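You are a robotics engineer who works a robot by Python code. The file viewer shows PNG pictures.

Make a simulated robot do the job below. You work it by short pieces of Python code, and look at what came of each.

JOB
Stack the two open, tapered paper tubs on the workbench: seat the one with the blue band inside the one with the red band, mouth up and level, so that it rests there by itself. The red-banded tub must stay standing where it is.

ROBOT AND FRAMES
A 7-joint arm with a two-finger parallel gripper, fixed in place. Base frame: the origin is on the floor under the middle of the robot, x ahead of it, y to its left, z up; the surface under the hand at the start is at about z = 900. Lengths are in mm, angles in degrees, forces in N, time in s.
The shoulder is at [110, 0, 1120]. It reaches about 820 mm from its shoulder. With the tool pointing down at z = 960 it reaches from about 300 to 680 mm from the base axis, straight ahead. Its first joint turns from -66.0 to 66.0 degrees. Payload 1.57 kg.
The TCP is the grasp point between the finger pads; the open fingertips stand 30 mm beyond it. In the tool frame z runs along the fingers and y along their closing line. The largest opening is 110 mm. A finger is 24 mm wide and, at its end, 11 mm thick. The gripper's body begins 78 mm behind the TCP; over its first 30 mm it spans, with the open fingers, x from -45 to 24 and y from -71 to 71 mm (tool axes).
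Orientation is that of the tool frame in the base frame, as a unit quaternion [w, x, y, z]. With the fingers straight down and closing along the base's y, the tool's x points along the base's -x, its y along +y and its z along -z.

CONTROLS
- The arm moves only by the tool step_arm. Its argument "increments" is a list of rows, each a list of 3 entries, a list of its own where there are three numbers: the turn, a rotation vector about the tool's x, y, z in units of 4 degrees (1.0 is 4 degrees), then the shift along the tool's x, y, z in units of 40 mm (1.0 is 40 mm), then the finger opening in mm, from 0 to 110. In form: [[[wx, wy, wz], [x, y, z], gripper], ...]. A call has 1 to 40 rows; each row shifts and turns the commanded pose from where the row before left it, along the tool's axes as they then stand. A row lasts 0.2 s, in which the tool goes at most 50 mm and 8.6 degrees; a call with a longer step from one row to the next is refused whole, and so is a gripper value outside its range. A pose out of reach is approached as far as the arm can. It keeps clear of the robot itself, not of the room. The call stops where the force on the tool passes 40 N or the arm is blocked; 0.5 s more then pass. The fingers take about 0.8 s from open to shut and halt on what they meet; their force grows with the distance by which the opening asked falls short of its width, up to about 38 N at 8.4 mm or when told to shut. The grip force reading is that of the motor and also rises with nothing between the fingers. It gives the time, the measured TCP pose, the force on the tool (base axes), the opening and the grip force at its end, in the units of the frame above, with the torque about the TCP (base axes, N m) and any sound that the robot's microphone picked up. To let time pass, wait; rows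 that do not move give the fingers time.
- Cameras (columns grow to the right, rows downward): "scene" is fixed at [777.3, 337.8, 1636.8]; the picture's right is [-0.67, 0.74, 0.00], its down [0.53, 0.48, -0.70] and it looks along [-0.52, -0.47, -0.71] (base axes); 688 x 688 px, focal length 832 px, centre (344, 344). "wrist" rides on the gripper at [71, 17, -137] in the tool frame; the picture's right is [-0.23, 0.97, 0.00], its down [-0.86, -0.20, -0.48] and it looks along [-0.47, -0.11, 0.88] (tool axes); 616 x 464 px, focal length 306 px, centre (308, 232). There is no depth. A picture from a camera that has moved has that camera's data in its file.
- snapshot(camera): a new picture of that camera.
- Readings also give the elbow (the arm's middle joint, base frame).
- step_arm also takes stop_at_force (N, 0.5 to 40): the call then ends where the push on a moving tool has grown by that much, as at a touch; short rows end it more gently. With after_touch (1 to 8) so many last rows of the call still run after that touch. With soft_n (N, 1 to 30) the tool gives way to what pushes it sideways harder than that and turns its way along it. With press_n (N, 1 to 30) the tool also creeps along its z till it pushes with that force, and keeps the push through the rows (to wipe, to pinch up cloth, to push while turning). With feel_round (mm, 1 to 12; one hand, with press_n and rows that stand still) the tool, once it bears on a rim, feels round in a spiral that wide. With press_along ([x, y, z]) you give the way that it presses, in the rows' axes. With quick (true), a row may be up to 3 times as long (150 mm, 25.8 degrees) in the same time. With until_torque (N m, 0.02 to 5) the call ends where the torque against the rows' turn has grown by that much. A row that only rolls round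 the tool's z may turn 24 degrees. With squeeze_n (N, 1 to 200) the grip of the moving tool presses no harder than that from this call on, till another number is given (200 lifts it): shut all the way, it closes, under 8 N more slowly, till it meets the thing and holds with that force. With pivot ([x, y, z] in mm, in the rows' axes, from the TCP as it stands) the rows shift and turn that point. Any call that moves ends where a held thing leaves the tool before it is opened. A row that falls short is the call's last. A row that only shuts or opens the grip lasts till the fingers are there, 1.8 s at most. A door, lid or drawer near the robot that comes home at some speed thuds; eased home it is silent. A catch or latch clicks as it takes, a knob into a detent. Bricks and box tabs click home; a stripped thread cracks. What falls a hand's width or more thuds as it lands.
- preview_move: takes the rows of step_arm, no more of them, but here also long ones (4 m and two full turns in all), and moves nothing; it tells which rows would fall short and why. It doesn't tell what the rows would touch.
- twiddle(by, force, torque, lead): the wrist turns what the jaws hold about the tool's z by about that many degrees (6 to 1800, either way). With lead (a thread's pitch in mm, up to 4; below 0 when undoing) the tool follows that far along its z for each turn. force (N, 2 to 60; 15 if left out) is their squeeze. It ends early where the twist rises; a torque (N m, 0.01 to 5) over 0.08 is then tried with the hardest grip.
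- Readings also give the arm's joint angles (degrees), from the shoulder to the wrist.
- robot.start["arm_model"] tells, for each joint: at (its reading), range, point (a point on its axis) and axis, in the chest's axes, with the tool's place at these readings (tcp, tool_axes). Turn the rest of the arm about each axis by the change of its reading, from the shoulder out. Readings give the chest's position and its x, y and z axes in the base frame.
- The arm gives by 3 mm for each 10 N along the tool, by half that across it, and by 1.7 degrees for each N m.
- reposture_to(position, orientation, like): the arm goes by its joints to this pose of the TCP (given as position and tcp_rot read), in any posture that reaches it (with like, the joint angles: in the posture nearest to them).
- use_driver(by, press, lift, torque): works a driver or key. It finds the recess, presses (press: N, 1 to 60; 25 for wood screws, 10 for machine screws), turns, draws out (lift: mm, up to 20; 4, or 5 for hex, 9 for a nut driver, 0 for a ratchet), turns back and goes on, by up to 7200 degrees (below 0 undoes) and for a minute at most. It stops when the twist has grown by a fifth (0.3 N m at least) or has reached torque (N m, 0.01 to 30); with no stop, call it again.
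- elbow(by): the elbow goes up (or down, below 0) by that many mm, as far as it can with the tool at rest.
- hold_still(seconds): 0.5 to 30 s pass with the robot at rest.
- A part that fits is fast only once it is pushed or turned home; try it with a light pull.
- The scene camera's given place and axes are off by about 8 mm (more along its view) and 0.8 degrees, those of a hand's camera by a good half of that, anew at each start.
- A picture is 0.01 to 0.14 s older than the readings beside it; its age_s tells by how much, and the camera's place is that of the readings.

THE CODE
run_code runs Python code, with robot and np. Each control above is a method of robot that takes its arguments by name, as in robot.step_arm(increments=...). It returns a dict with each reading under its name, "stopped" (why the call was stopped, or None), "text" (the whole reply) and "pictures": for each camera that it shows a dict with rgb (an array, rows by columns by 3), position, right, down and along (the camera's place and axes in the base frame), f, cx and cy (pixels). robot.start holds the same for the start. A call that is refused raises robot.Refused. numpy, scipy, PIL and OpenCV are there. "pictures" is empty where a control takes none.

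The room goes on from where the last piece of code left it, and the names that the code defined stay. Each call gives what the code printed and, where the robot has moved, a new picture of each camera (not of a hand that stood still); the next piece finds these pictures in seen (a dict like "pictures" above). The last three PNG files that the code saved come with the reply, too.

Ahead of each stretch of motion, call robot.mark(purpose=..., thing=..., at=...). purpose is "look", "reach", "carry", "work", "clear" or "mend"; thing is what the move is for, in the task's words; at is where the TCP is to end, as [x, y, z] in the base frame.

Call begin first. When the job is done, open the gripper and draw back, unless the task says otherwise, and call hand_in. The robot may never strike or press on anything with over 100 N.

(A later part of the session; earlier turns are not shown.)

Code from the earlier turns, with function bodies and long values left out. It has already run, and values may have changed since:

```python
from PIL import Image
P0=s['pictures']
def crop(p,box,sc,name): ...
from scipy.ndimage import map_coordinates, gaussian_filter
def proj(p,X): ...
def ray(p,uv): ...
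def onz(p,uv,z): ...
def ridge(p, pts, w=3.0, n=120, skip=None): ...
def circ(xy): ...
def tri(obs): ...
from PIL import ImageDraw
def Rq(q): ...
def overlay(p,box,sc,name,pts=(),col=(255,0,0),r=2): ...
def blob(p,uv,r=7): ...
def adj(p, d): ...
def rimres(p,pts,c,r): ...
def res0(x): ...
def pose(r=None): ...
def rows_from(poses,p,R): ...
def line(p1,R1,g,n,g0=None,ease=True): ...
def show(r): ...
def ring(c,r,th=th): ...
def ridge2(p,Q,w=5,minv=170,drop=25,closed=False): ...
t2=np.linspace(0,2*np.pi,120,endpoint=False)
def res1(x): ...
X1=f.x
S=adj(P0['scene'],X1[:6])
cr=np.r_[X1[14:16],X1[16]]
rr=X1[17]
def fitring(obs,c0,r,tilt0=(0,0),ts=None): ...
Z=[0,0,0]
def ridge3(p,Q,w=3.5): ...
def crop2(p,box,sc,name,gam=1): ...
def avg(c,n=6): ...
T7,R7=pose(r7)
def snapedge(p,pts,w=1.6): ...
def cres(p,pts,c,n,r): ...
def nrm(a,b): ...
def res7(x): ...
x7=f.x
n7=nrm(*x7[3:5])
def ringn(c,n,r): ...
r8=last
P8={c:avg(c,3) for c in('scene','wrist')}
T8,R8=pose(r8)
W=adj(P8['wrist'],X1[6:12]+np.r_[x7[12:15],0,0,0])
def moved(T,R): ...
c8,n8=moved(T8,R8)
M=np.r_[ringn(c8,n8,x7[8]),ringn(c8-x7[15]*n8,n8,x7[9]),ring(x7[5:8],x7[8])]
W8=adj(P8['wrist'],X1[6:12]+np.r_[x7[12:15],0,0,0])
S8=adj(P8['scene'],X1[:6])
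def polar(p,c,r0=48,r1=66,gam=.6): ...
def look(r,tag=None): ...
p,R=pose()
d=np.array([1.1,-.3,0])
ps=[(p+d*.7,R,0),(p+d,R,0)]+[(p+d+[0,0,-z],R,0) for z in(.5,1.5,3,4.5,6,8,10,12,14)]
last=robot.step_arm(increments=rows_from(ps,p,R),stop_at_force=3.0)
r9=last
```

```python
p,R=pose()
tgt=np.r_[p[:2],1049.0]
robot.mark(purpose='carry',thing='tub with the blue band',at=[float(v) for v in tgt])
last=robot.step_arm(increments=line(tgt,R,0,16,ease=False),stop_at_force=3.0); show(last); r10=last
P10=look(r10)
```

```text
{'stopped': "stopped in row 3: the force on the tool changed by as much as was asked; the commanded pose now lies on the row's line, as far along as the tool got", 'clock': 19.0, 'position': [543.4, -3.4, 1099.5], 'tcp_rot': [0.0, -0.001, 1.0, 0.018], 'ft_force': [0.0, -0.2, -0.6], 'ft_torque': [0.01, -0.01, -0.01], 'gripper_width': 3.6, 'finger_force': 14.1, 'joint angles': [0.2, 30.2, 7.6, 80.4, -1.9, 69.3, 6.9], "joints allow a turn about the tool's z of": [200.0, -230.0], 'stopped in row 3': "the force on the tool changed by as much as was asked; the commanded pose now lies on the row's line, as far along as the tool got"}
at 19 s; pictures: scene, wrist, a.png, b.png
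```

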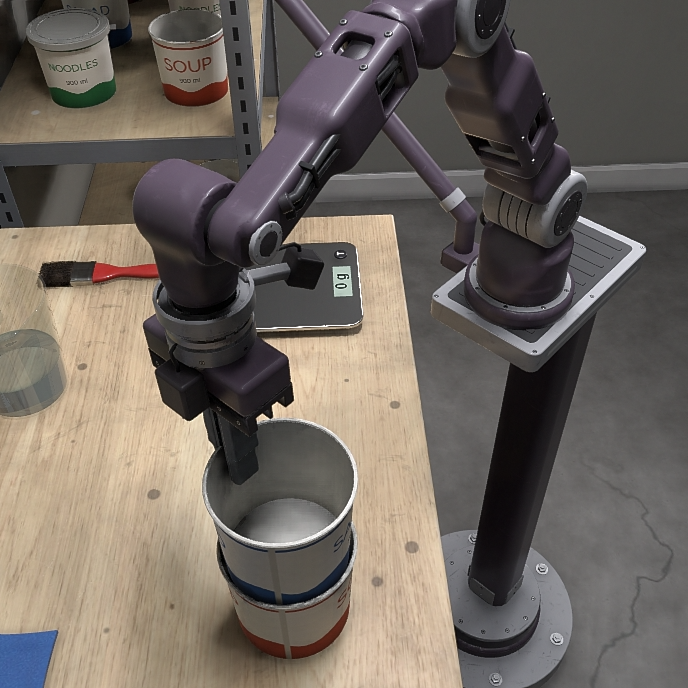

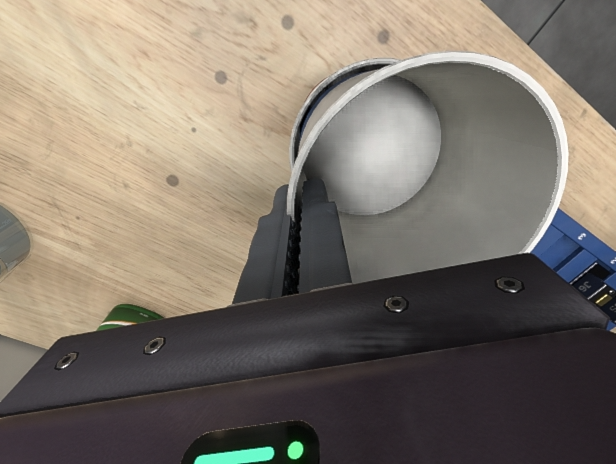

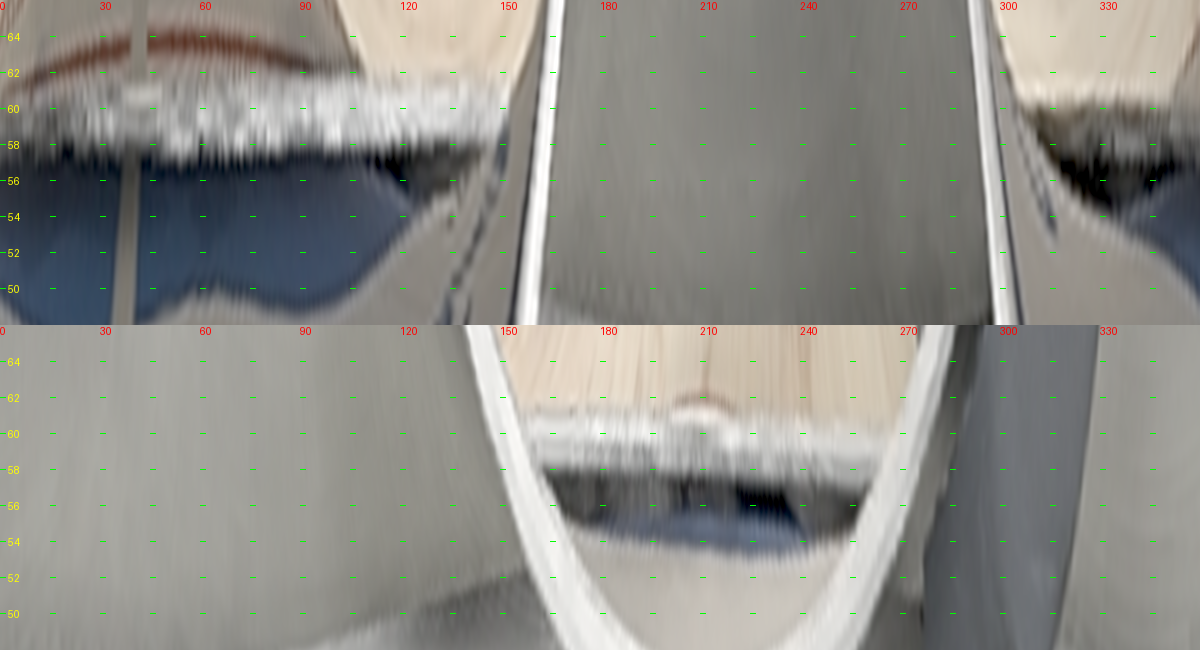

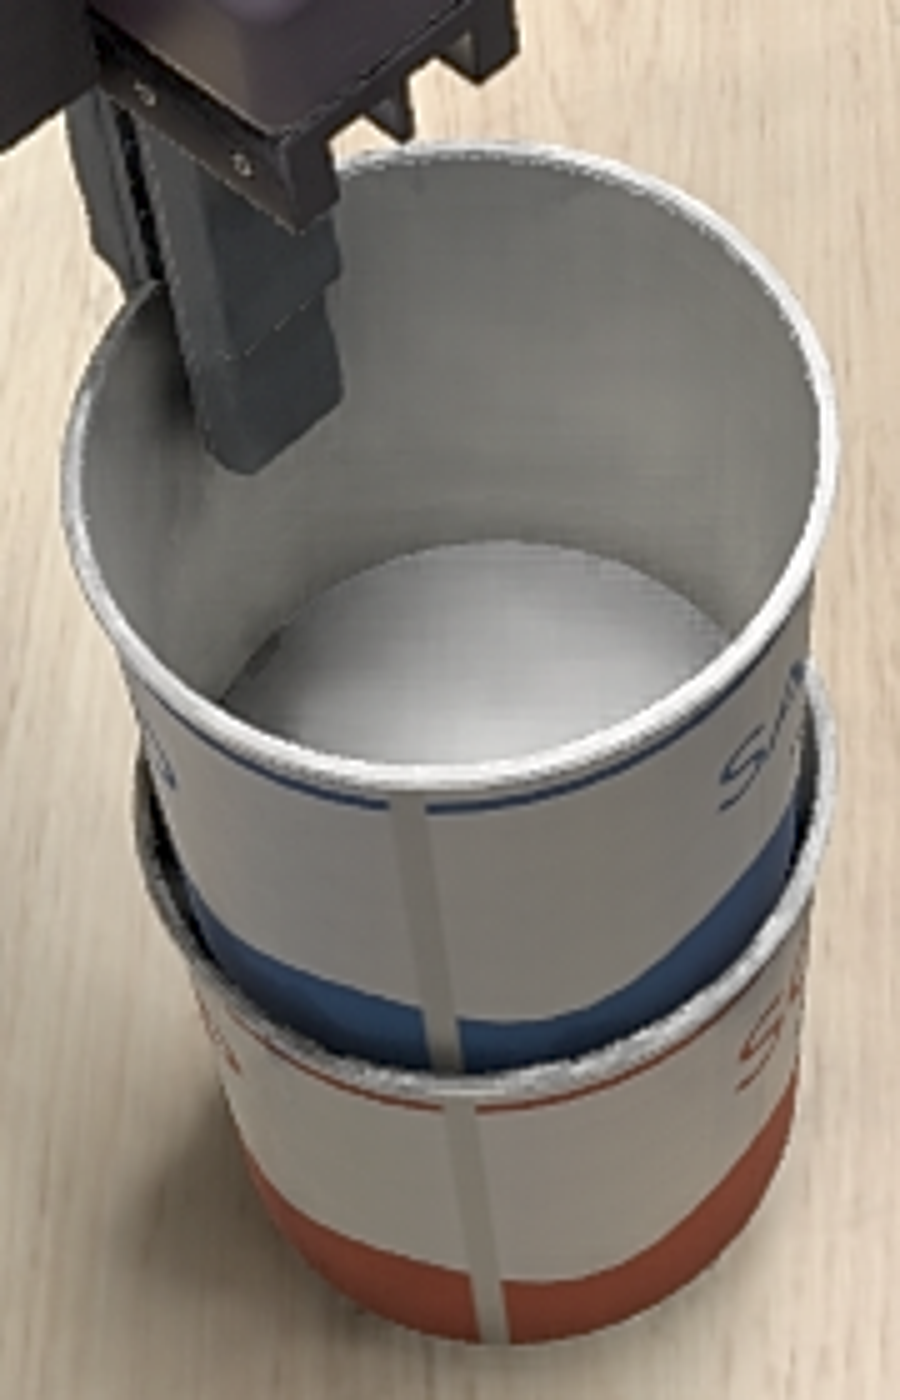

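```python
p,R=pose()
robot.mark(purpose='work',thing='tub with the blue band',at=[float(v) for v in p-[0,0,8]])
last=robot.step_arm(increments=[[Z,Z,0]]*8,press_n=4.0,press_along=[float(v) for v in R.T@np.array([0,0,-1.])]); show(last); r11=last
P11=look(r11)
```

```text
{'stopped': None, 'clock': 20.8, 'position': [544.3, -4.2, 1098.4], 'tcp_rot': [0.001, 0.0, 1.0, 0.021], 'ft_force': [0.2, -1.3, 2.1], 'mean force': [-0.18, -0.49, 2.65], 'ft_torque': [0.09, 0.01, 0.01], 'gripper_width': 3.6, 'finger_force': 14.4, 'joint angles': [0.5, 30.2, 7.7, 80.7, -1.6, 68.9, 6.6], "joints allow a turn about the tool's z of": [200.0, -230.0]}
at 21 s; pictures: scene, wrist, a.png, b.png
```

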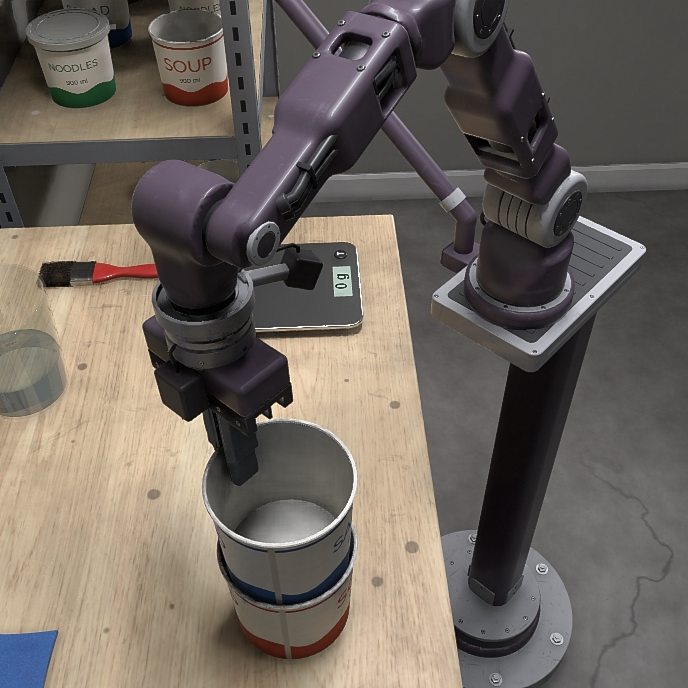

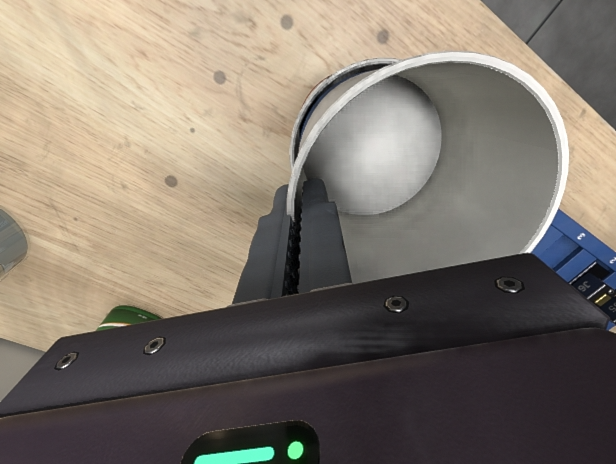

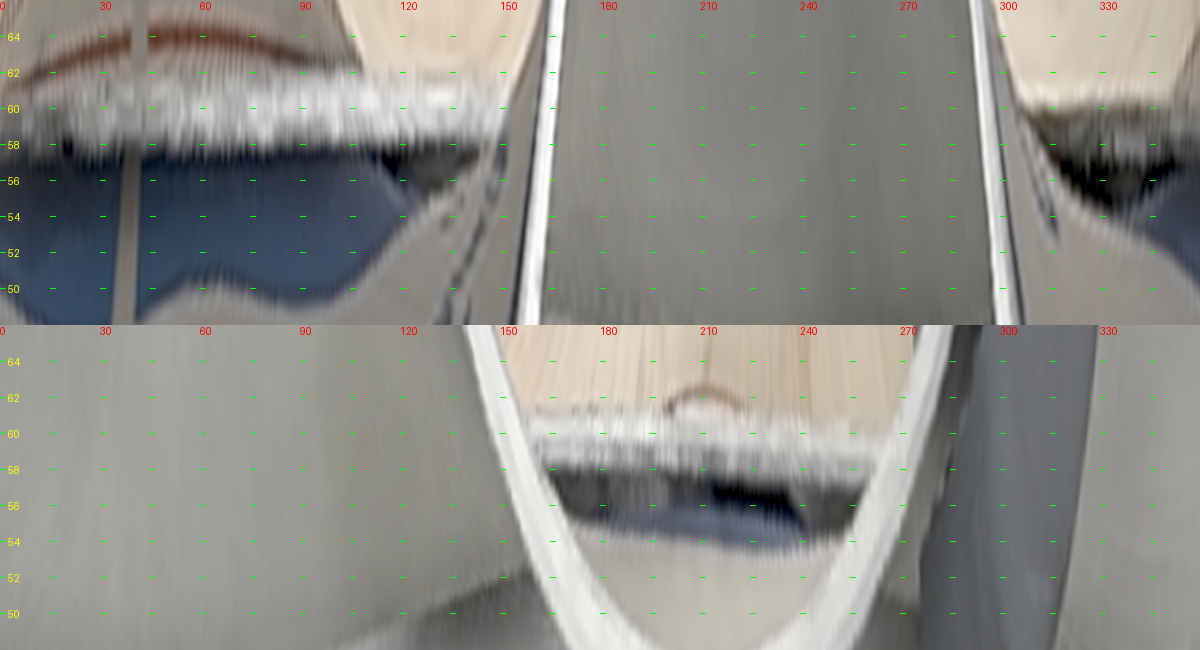

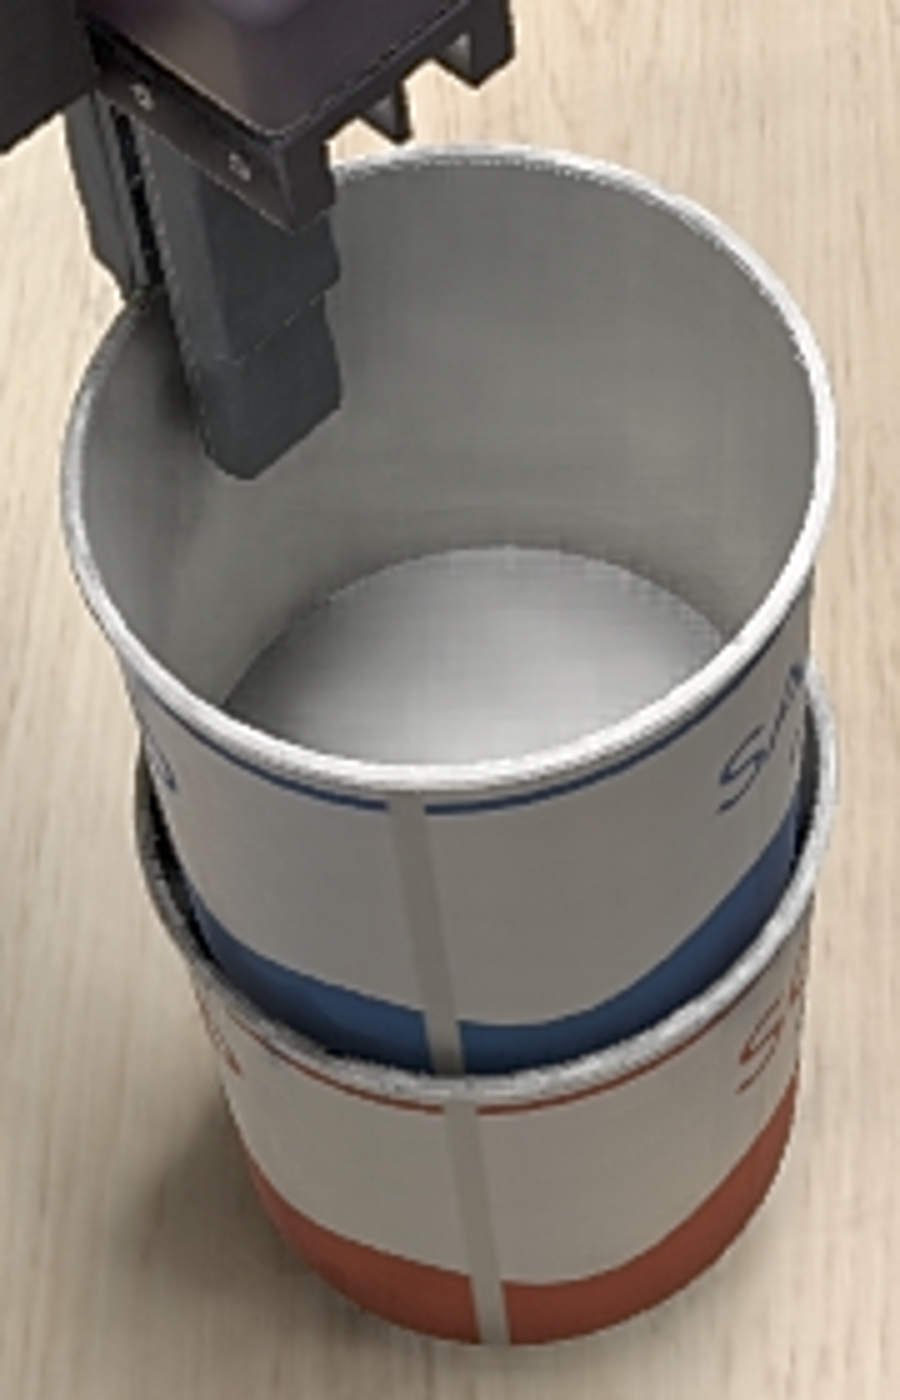

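```python
p,R=pose()
robot.mark(purpose='clear',thing='tub with the blue band',at=[float(v) for v in p])
last=robot.step_arm(increments=[[Z,Z,26]]); show(last); r12=last
P12=look(r12)
```

```text
{'stopped': None, 'clock': 21.6, 'position': [543.2, -4.5, 1097.1], 'tcp_rot': [0.002, -0.001, 1.0, 0.02], 'ft_force': [-0.1, -0.3, 0.6], 'mean force': [-0.01, -0.3, 1.23], 'ft_torque': [0.0, 0.02, 0.02], 'gripper_width': 25.3, 'finger_force': 0.1, 'joint angles': [0.5, 30.3, 7.7, 80.9, -1.7, 68.7, 6.7], "joints allow a turn about the tool's z of": [200.0, -230.0]}
at 22 s; pictures: scene, wrist, a.png, b.png
```

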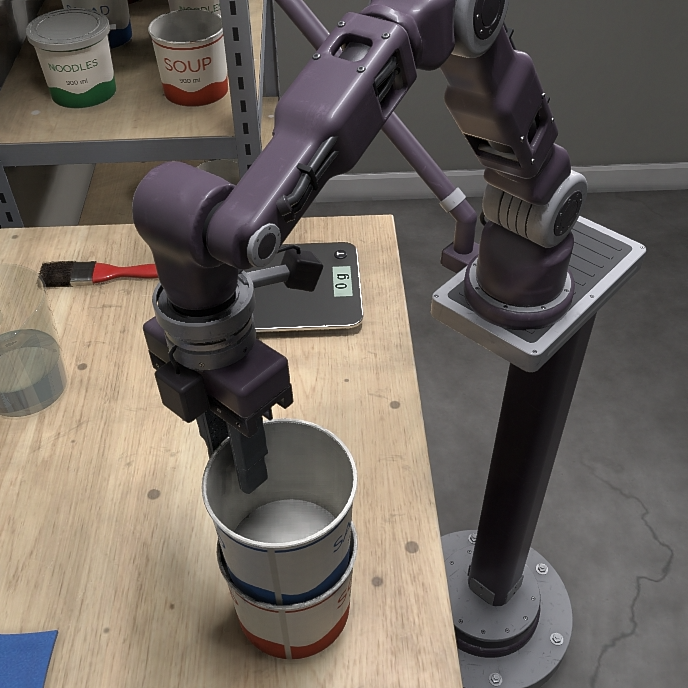

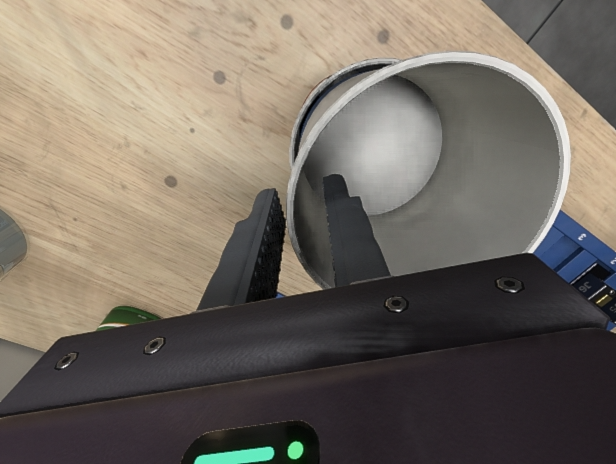

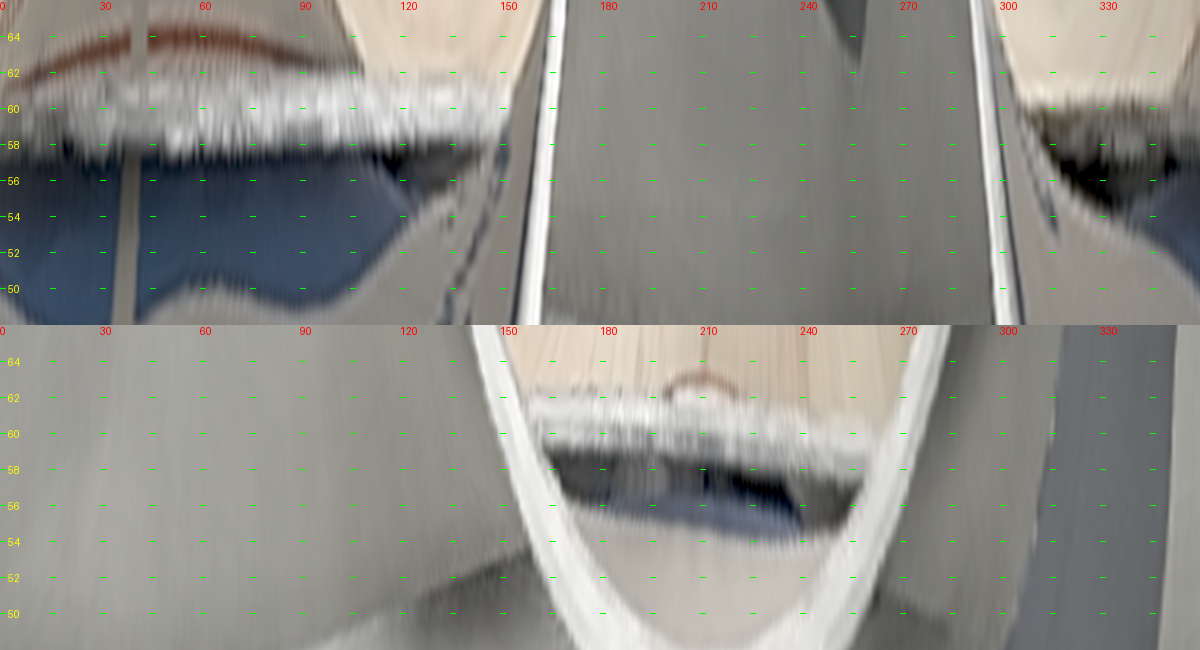

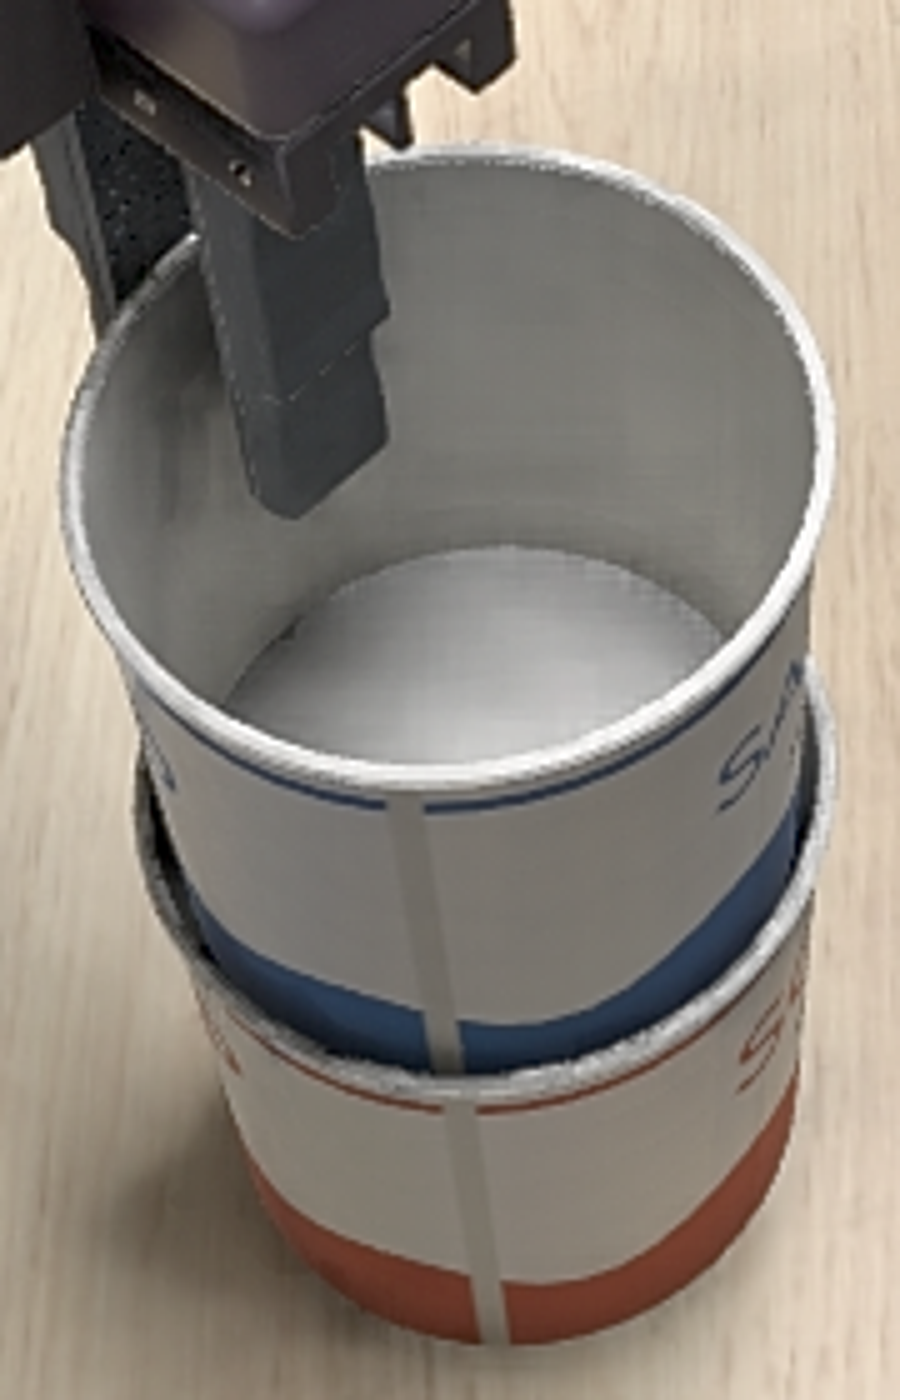

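```python
p,R=pose()
off=[(0,0,5,26),(0,0,18,26),(0,-1,38,26),(0,-2,62,30),(-2,-8,87,55),(-6,-20,109,80),(-11,-34,125,100),(-14,-45,133,110),(-15,-50,135,110)]
ps=[(p+np.array(o_[:3],float),R,o_[3]) for o_ in off]
rows=rows_from(ps,p,R)
pv=robot.preview_move(increments=rows)['text']; assert 'every row is in reach' in pv,pv
robot.mark(purpose='clear',thing='tub with the blue band',at=[float(v) for v in ps[-1][0]])
last=robot.step_arm(increments=rows); show(last)
P13={c:avg(c,3) for c in('scene','wrist')}
W=adj(P13['wrist'],X1[6:12]); c=np.array([544.5,50,1109.])
Rs=ridge3(P13['scene'],proj(S,ring(c,rr,t2)),4);Rw=ridge3(P13['wrist'],proj(W,ring(c,rr,t2)),6)
print('blue rim',fitring([(W,Rw),(S,Rs)],c,rr))
Rr=ridge3(P13['scene'],proj(S,ring(x7[5:8],rr,np.radians(np.arange(0,145,3)))),4)
print('red rim (at first height)',circ(onz(S,Rr,1013.6)[:,:2]),'start',cr.round(1))
crop2(P13['scene'],(190,390,370,670),4,'a.png',.8)
Image.fromarray(np.clip(np.abs(P13['scene']['rgb'].astype(int)-P0['scene']['rgb'])*3,0,255).astype(np.uint8)).save('b.png')
```

```text
{'stopped': None, 'clock': 23.8, 'position': [528.7, -54.0, 1232.6], 'tcp_rot': [0.003, -0.001, 1.0, 0.019], 'ft_force': [0.4, -0.4, -0.5], 'ft_torque': [0.0, -0.02, -0.02], 'gripper_width': 109.6, 'finger_force': 0.0, 'joint angles': [6.9, 28.0, 9.4, 53.0, -2.2, 98.8, 0.9], "joints allow a turn about the tool's z of": [180.0, -190.0]}
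blue rim (array([ 544.36,   50.18, 1109.88,    0.3 ,   -0.6 ]), 0.54)
red rim (at first height) (array([544.7,  49.5,  59.9]), 0.26) start [ 544.2   49.  1013.6]
at 24 s; pictures: scene, wrist, a.png, b.png
```

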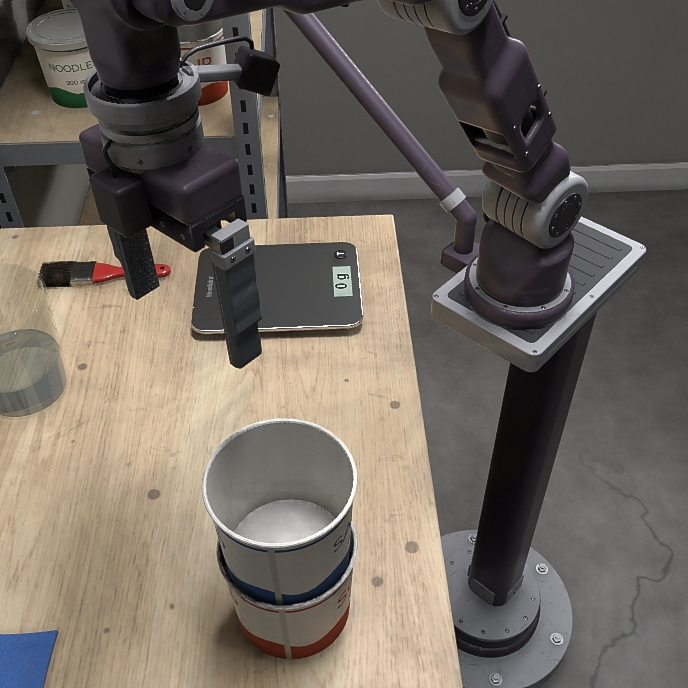

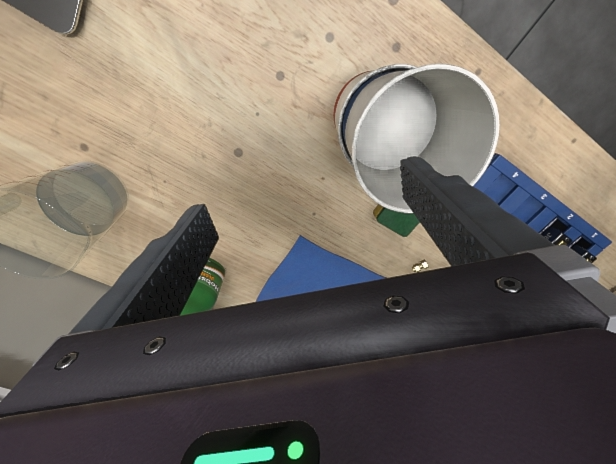

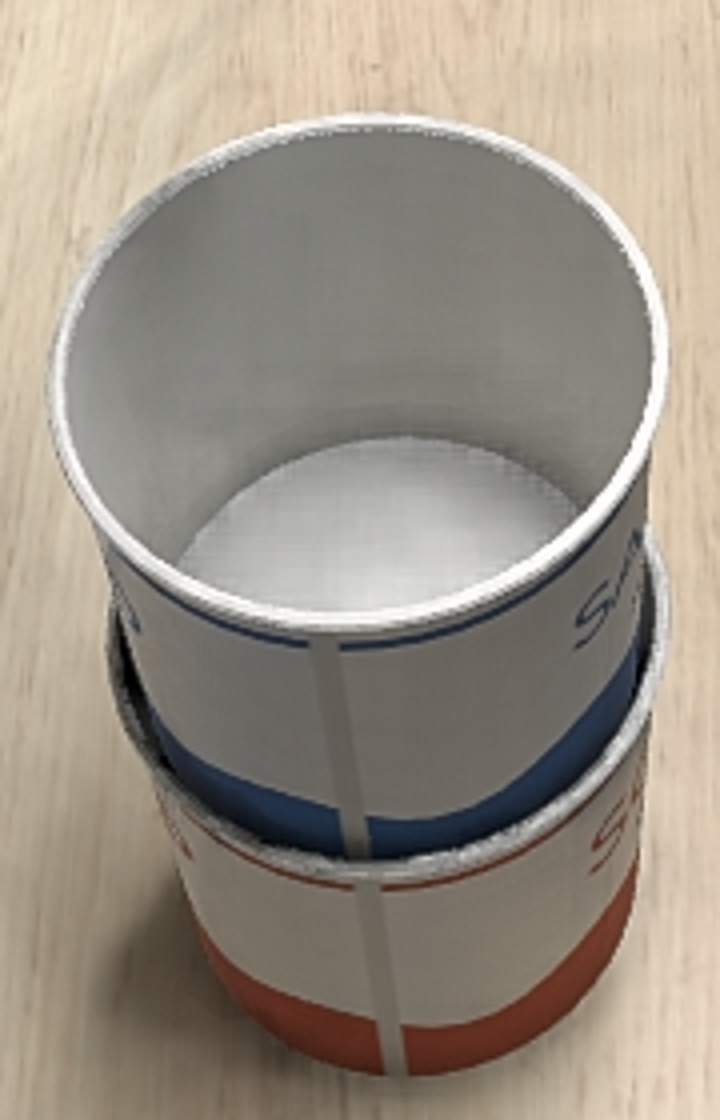

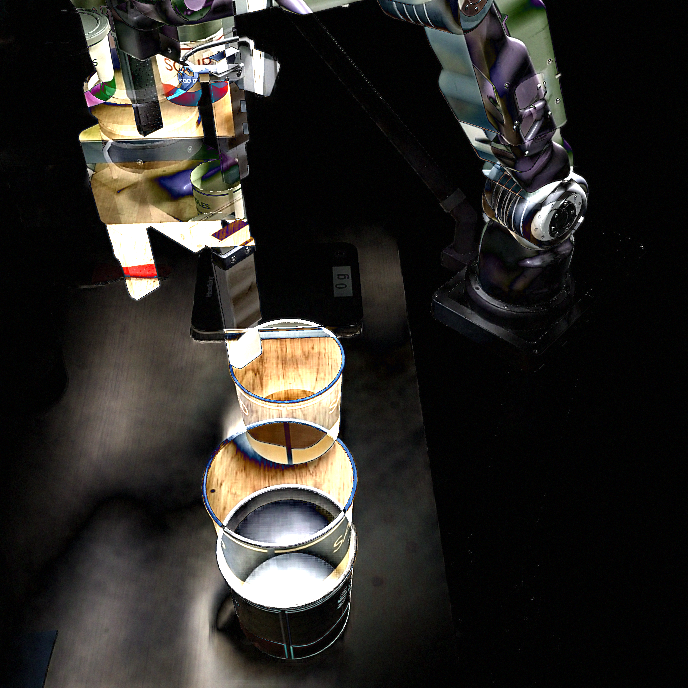

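Request:
hand_in()

```text
Handed in.
```

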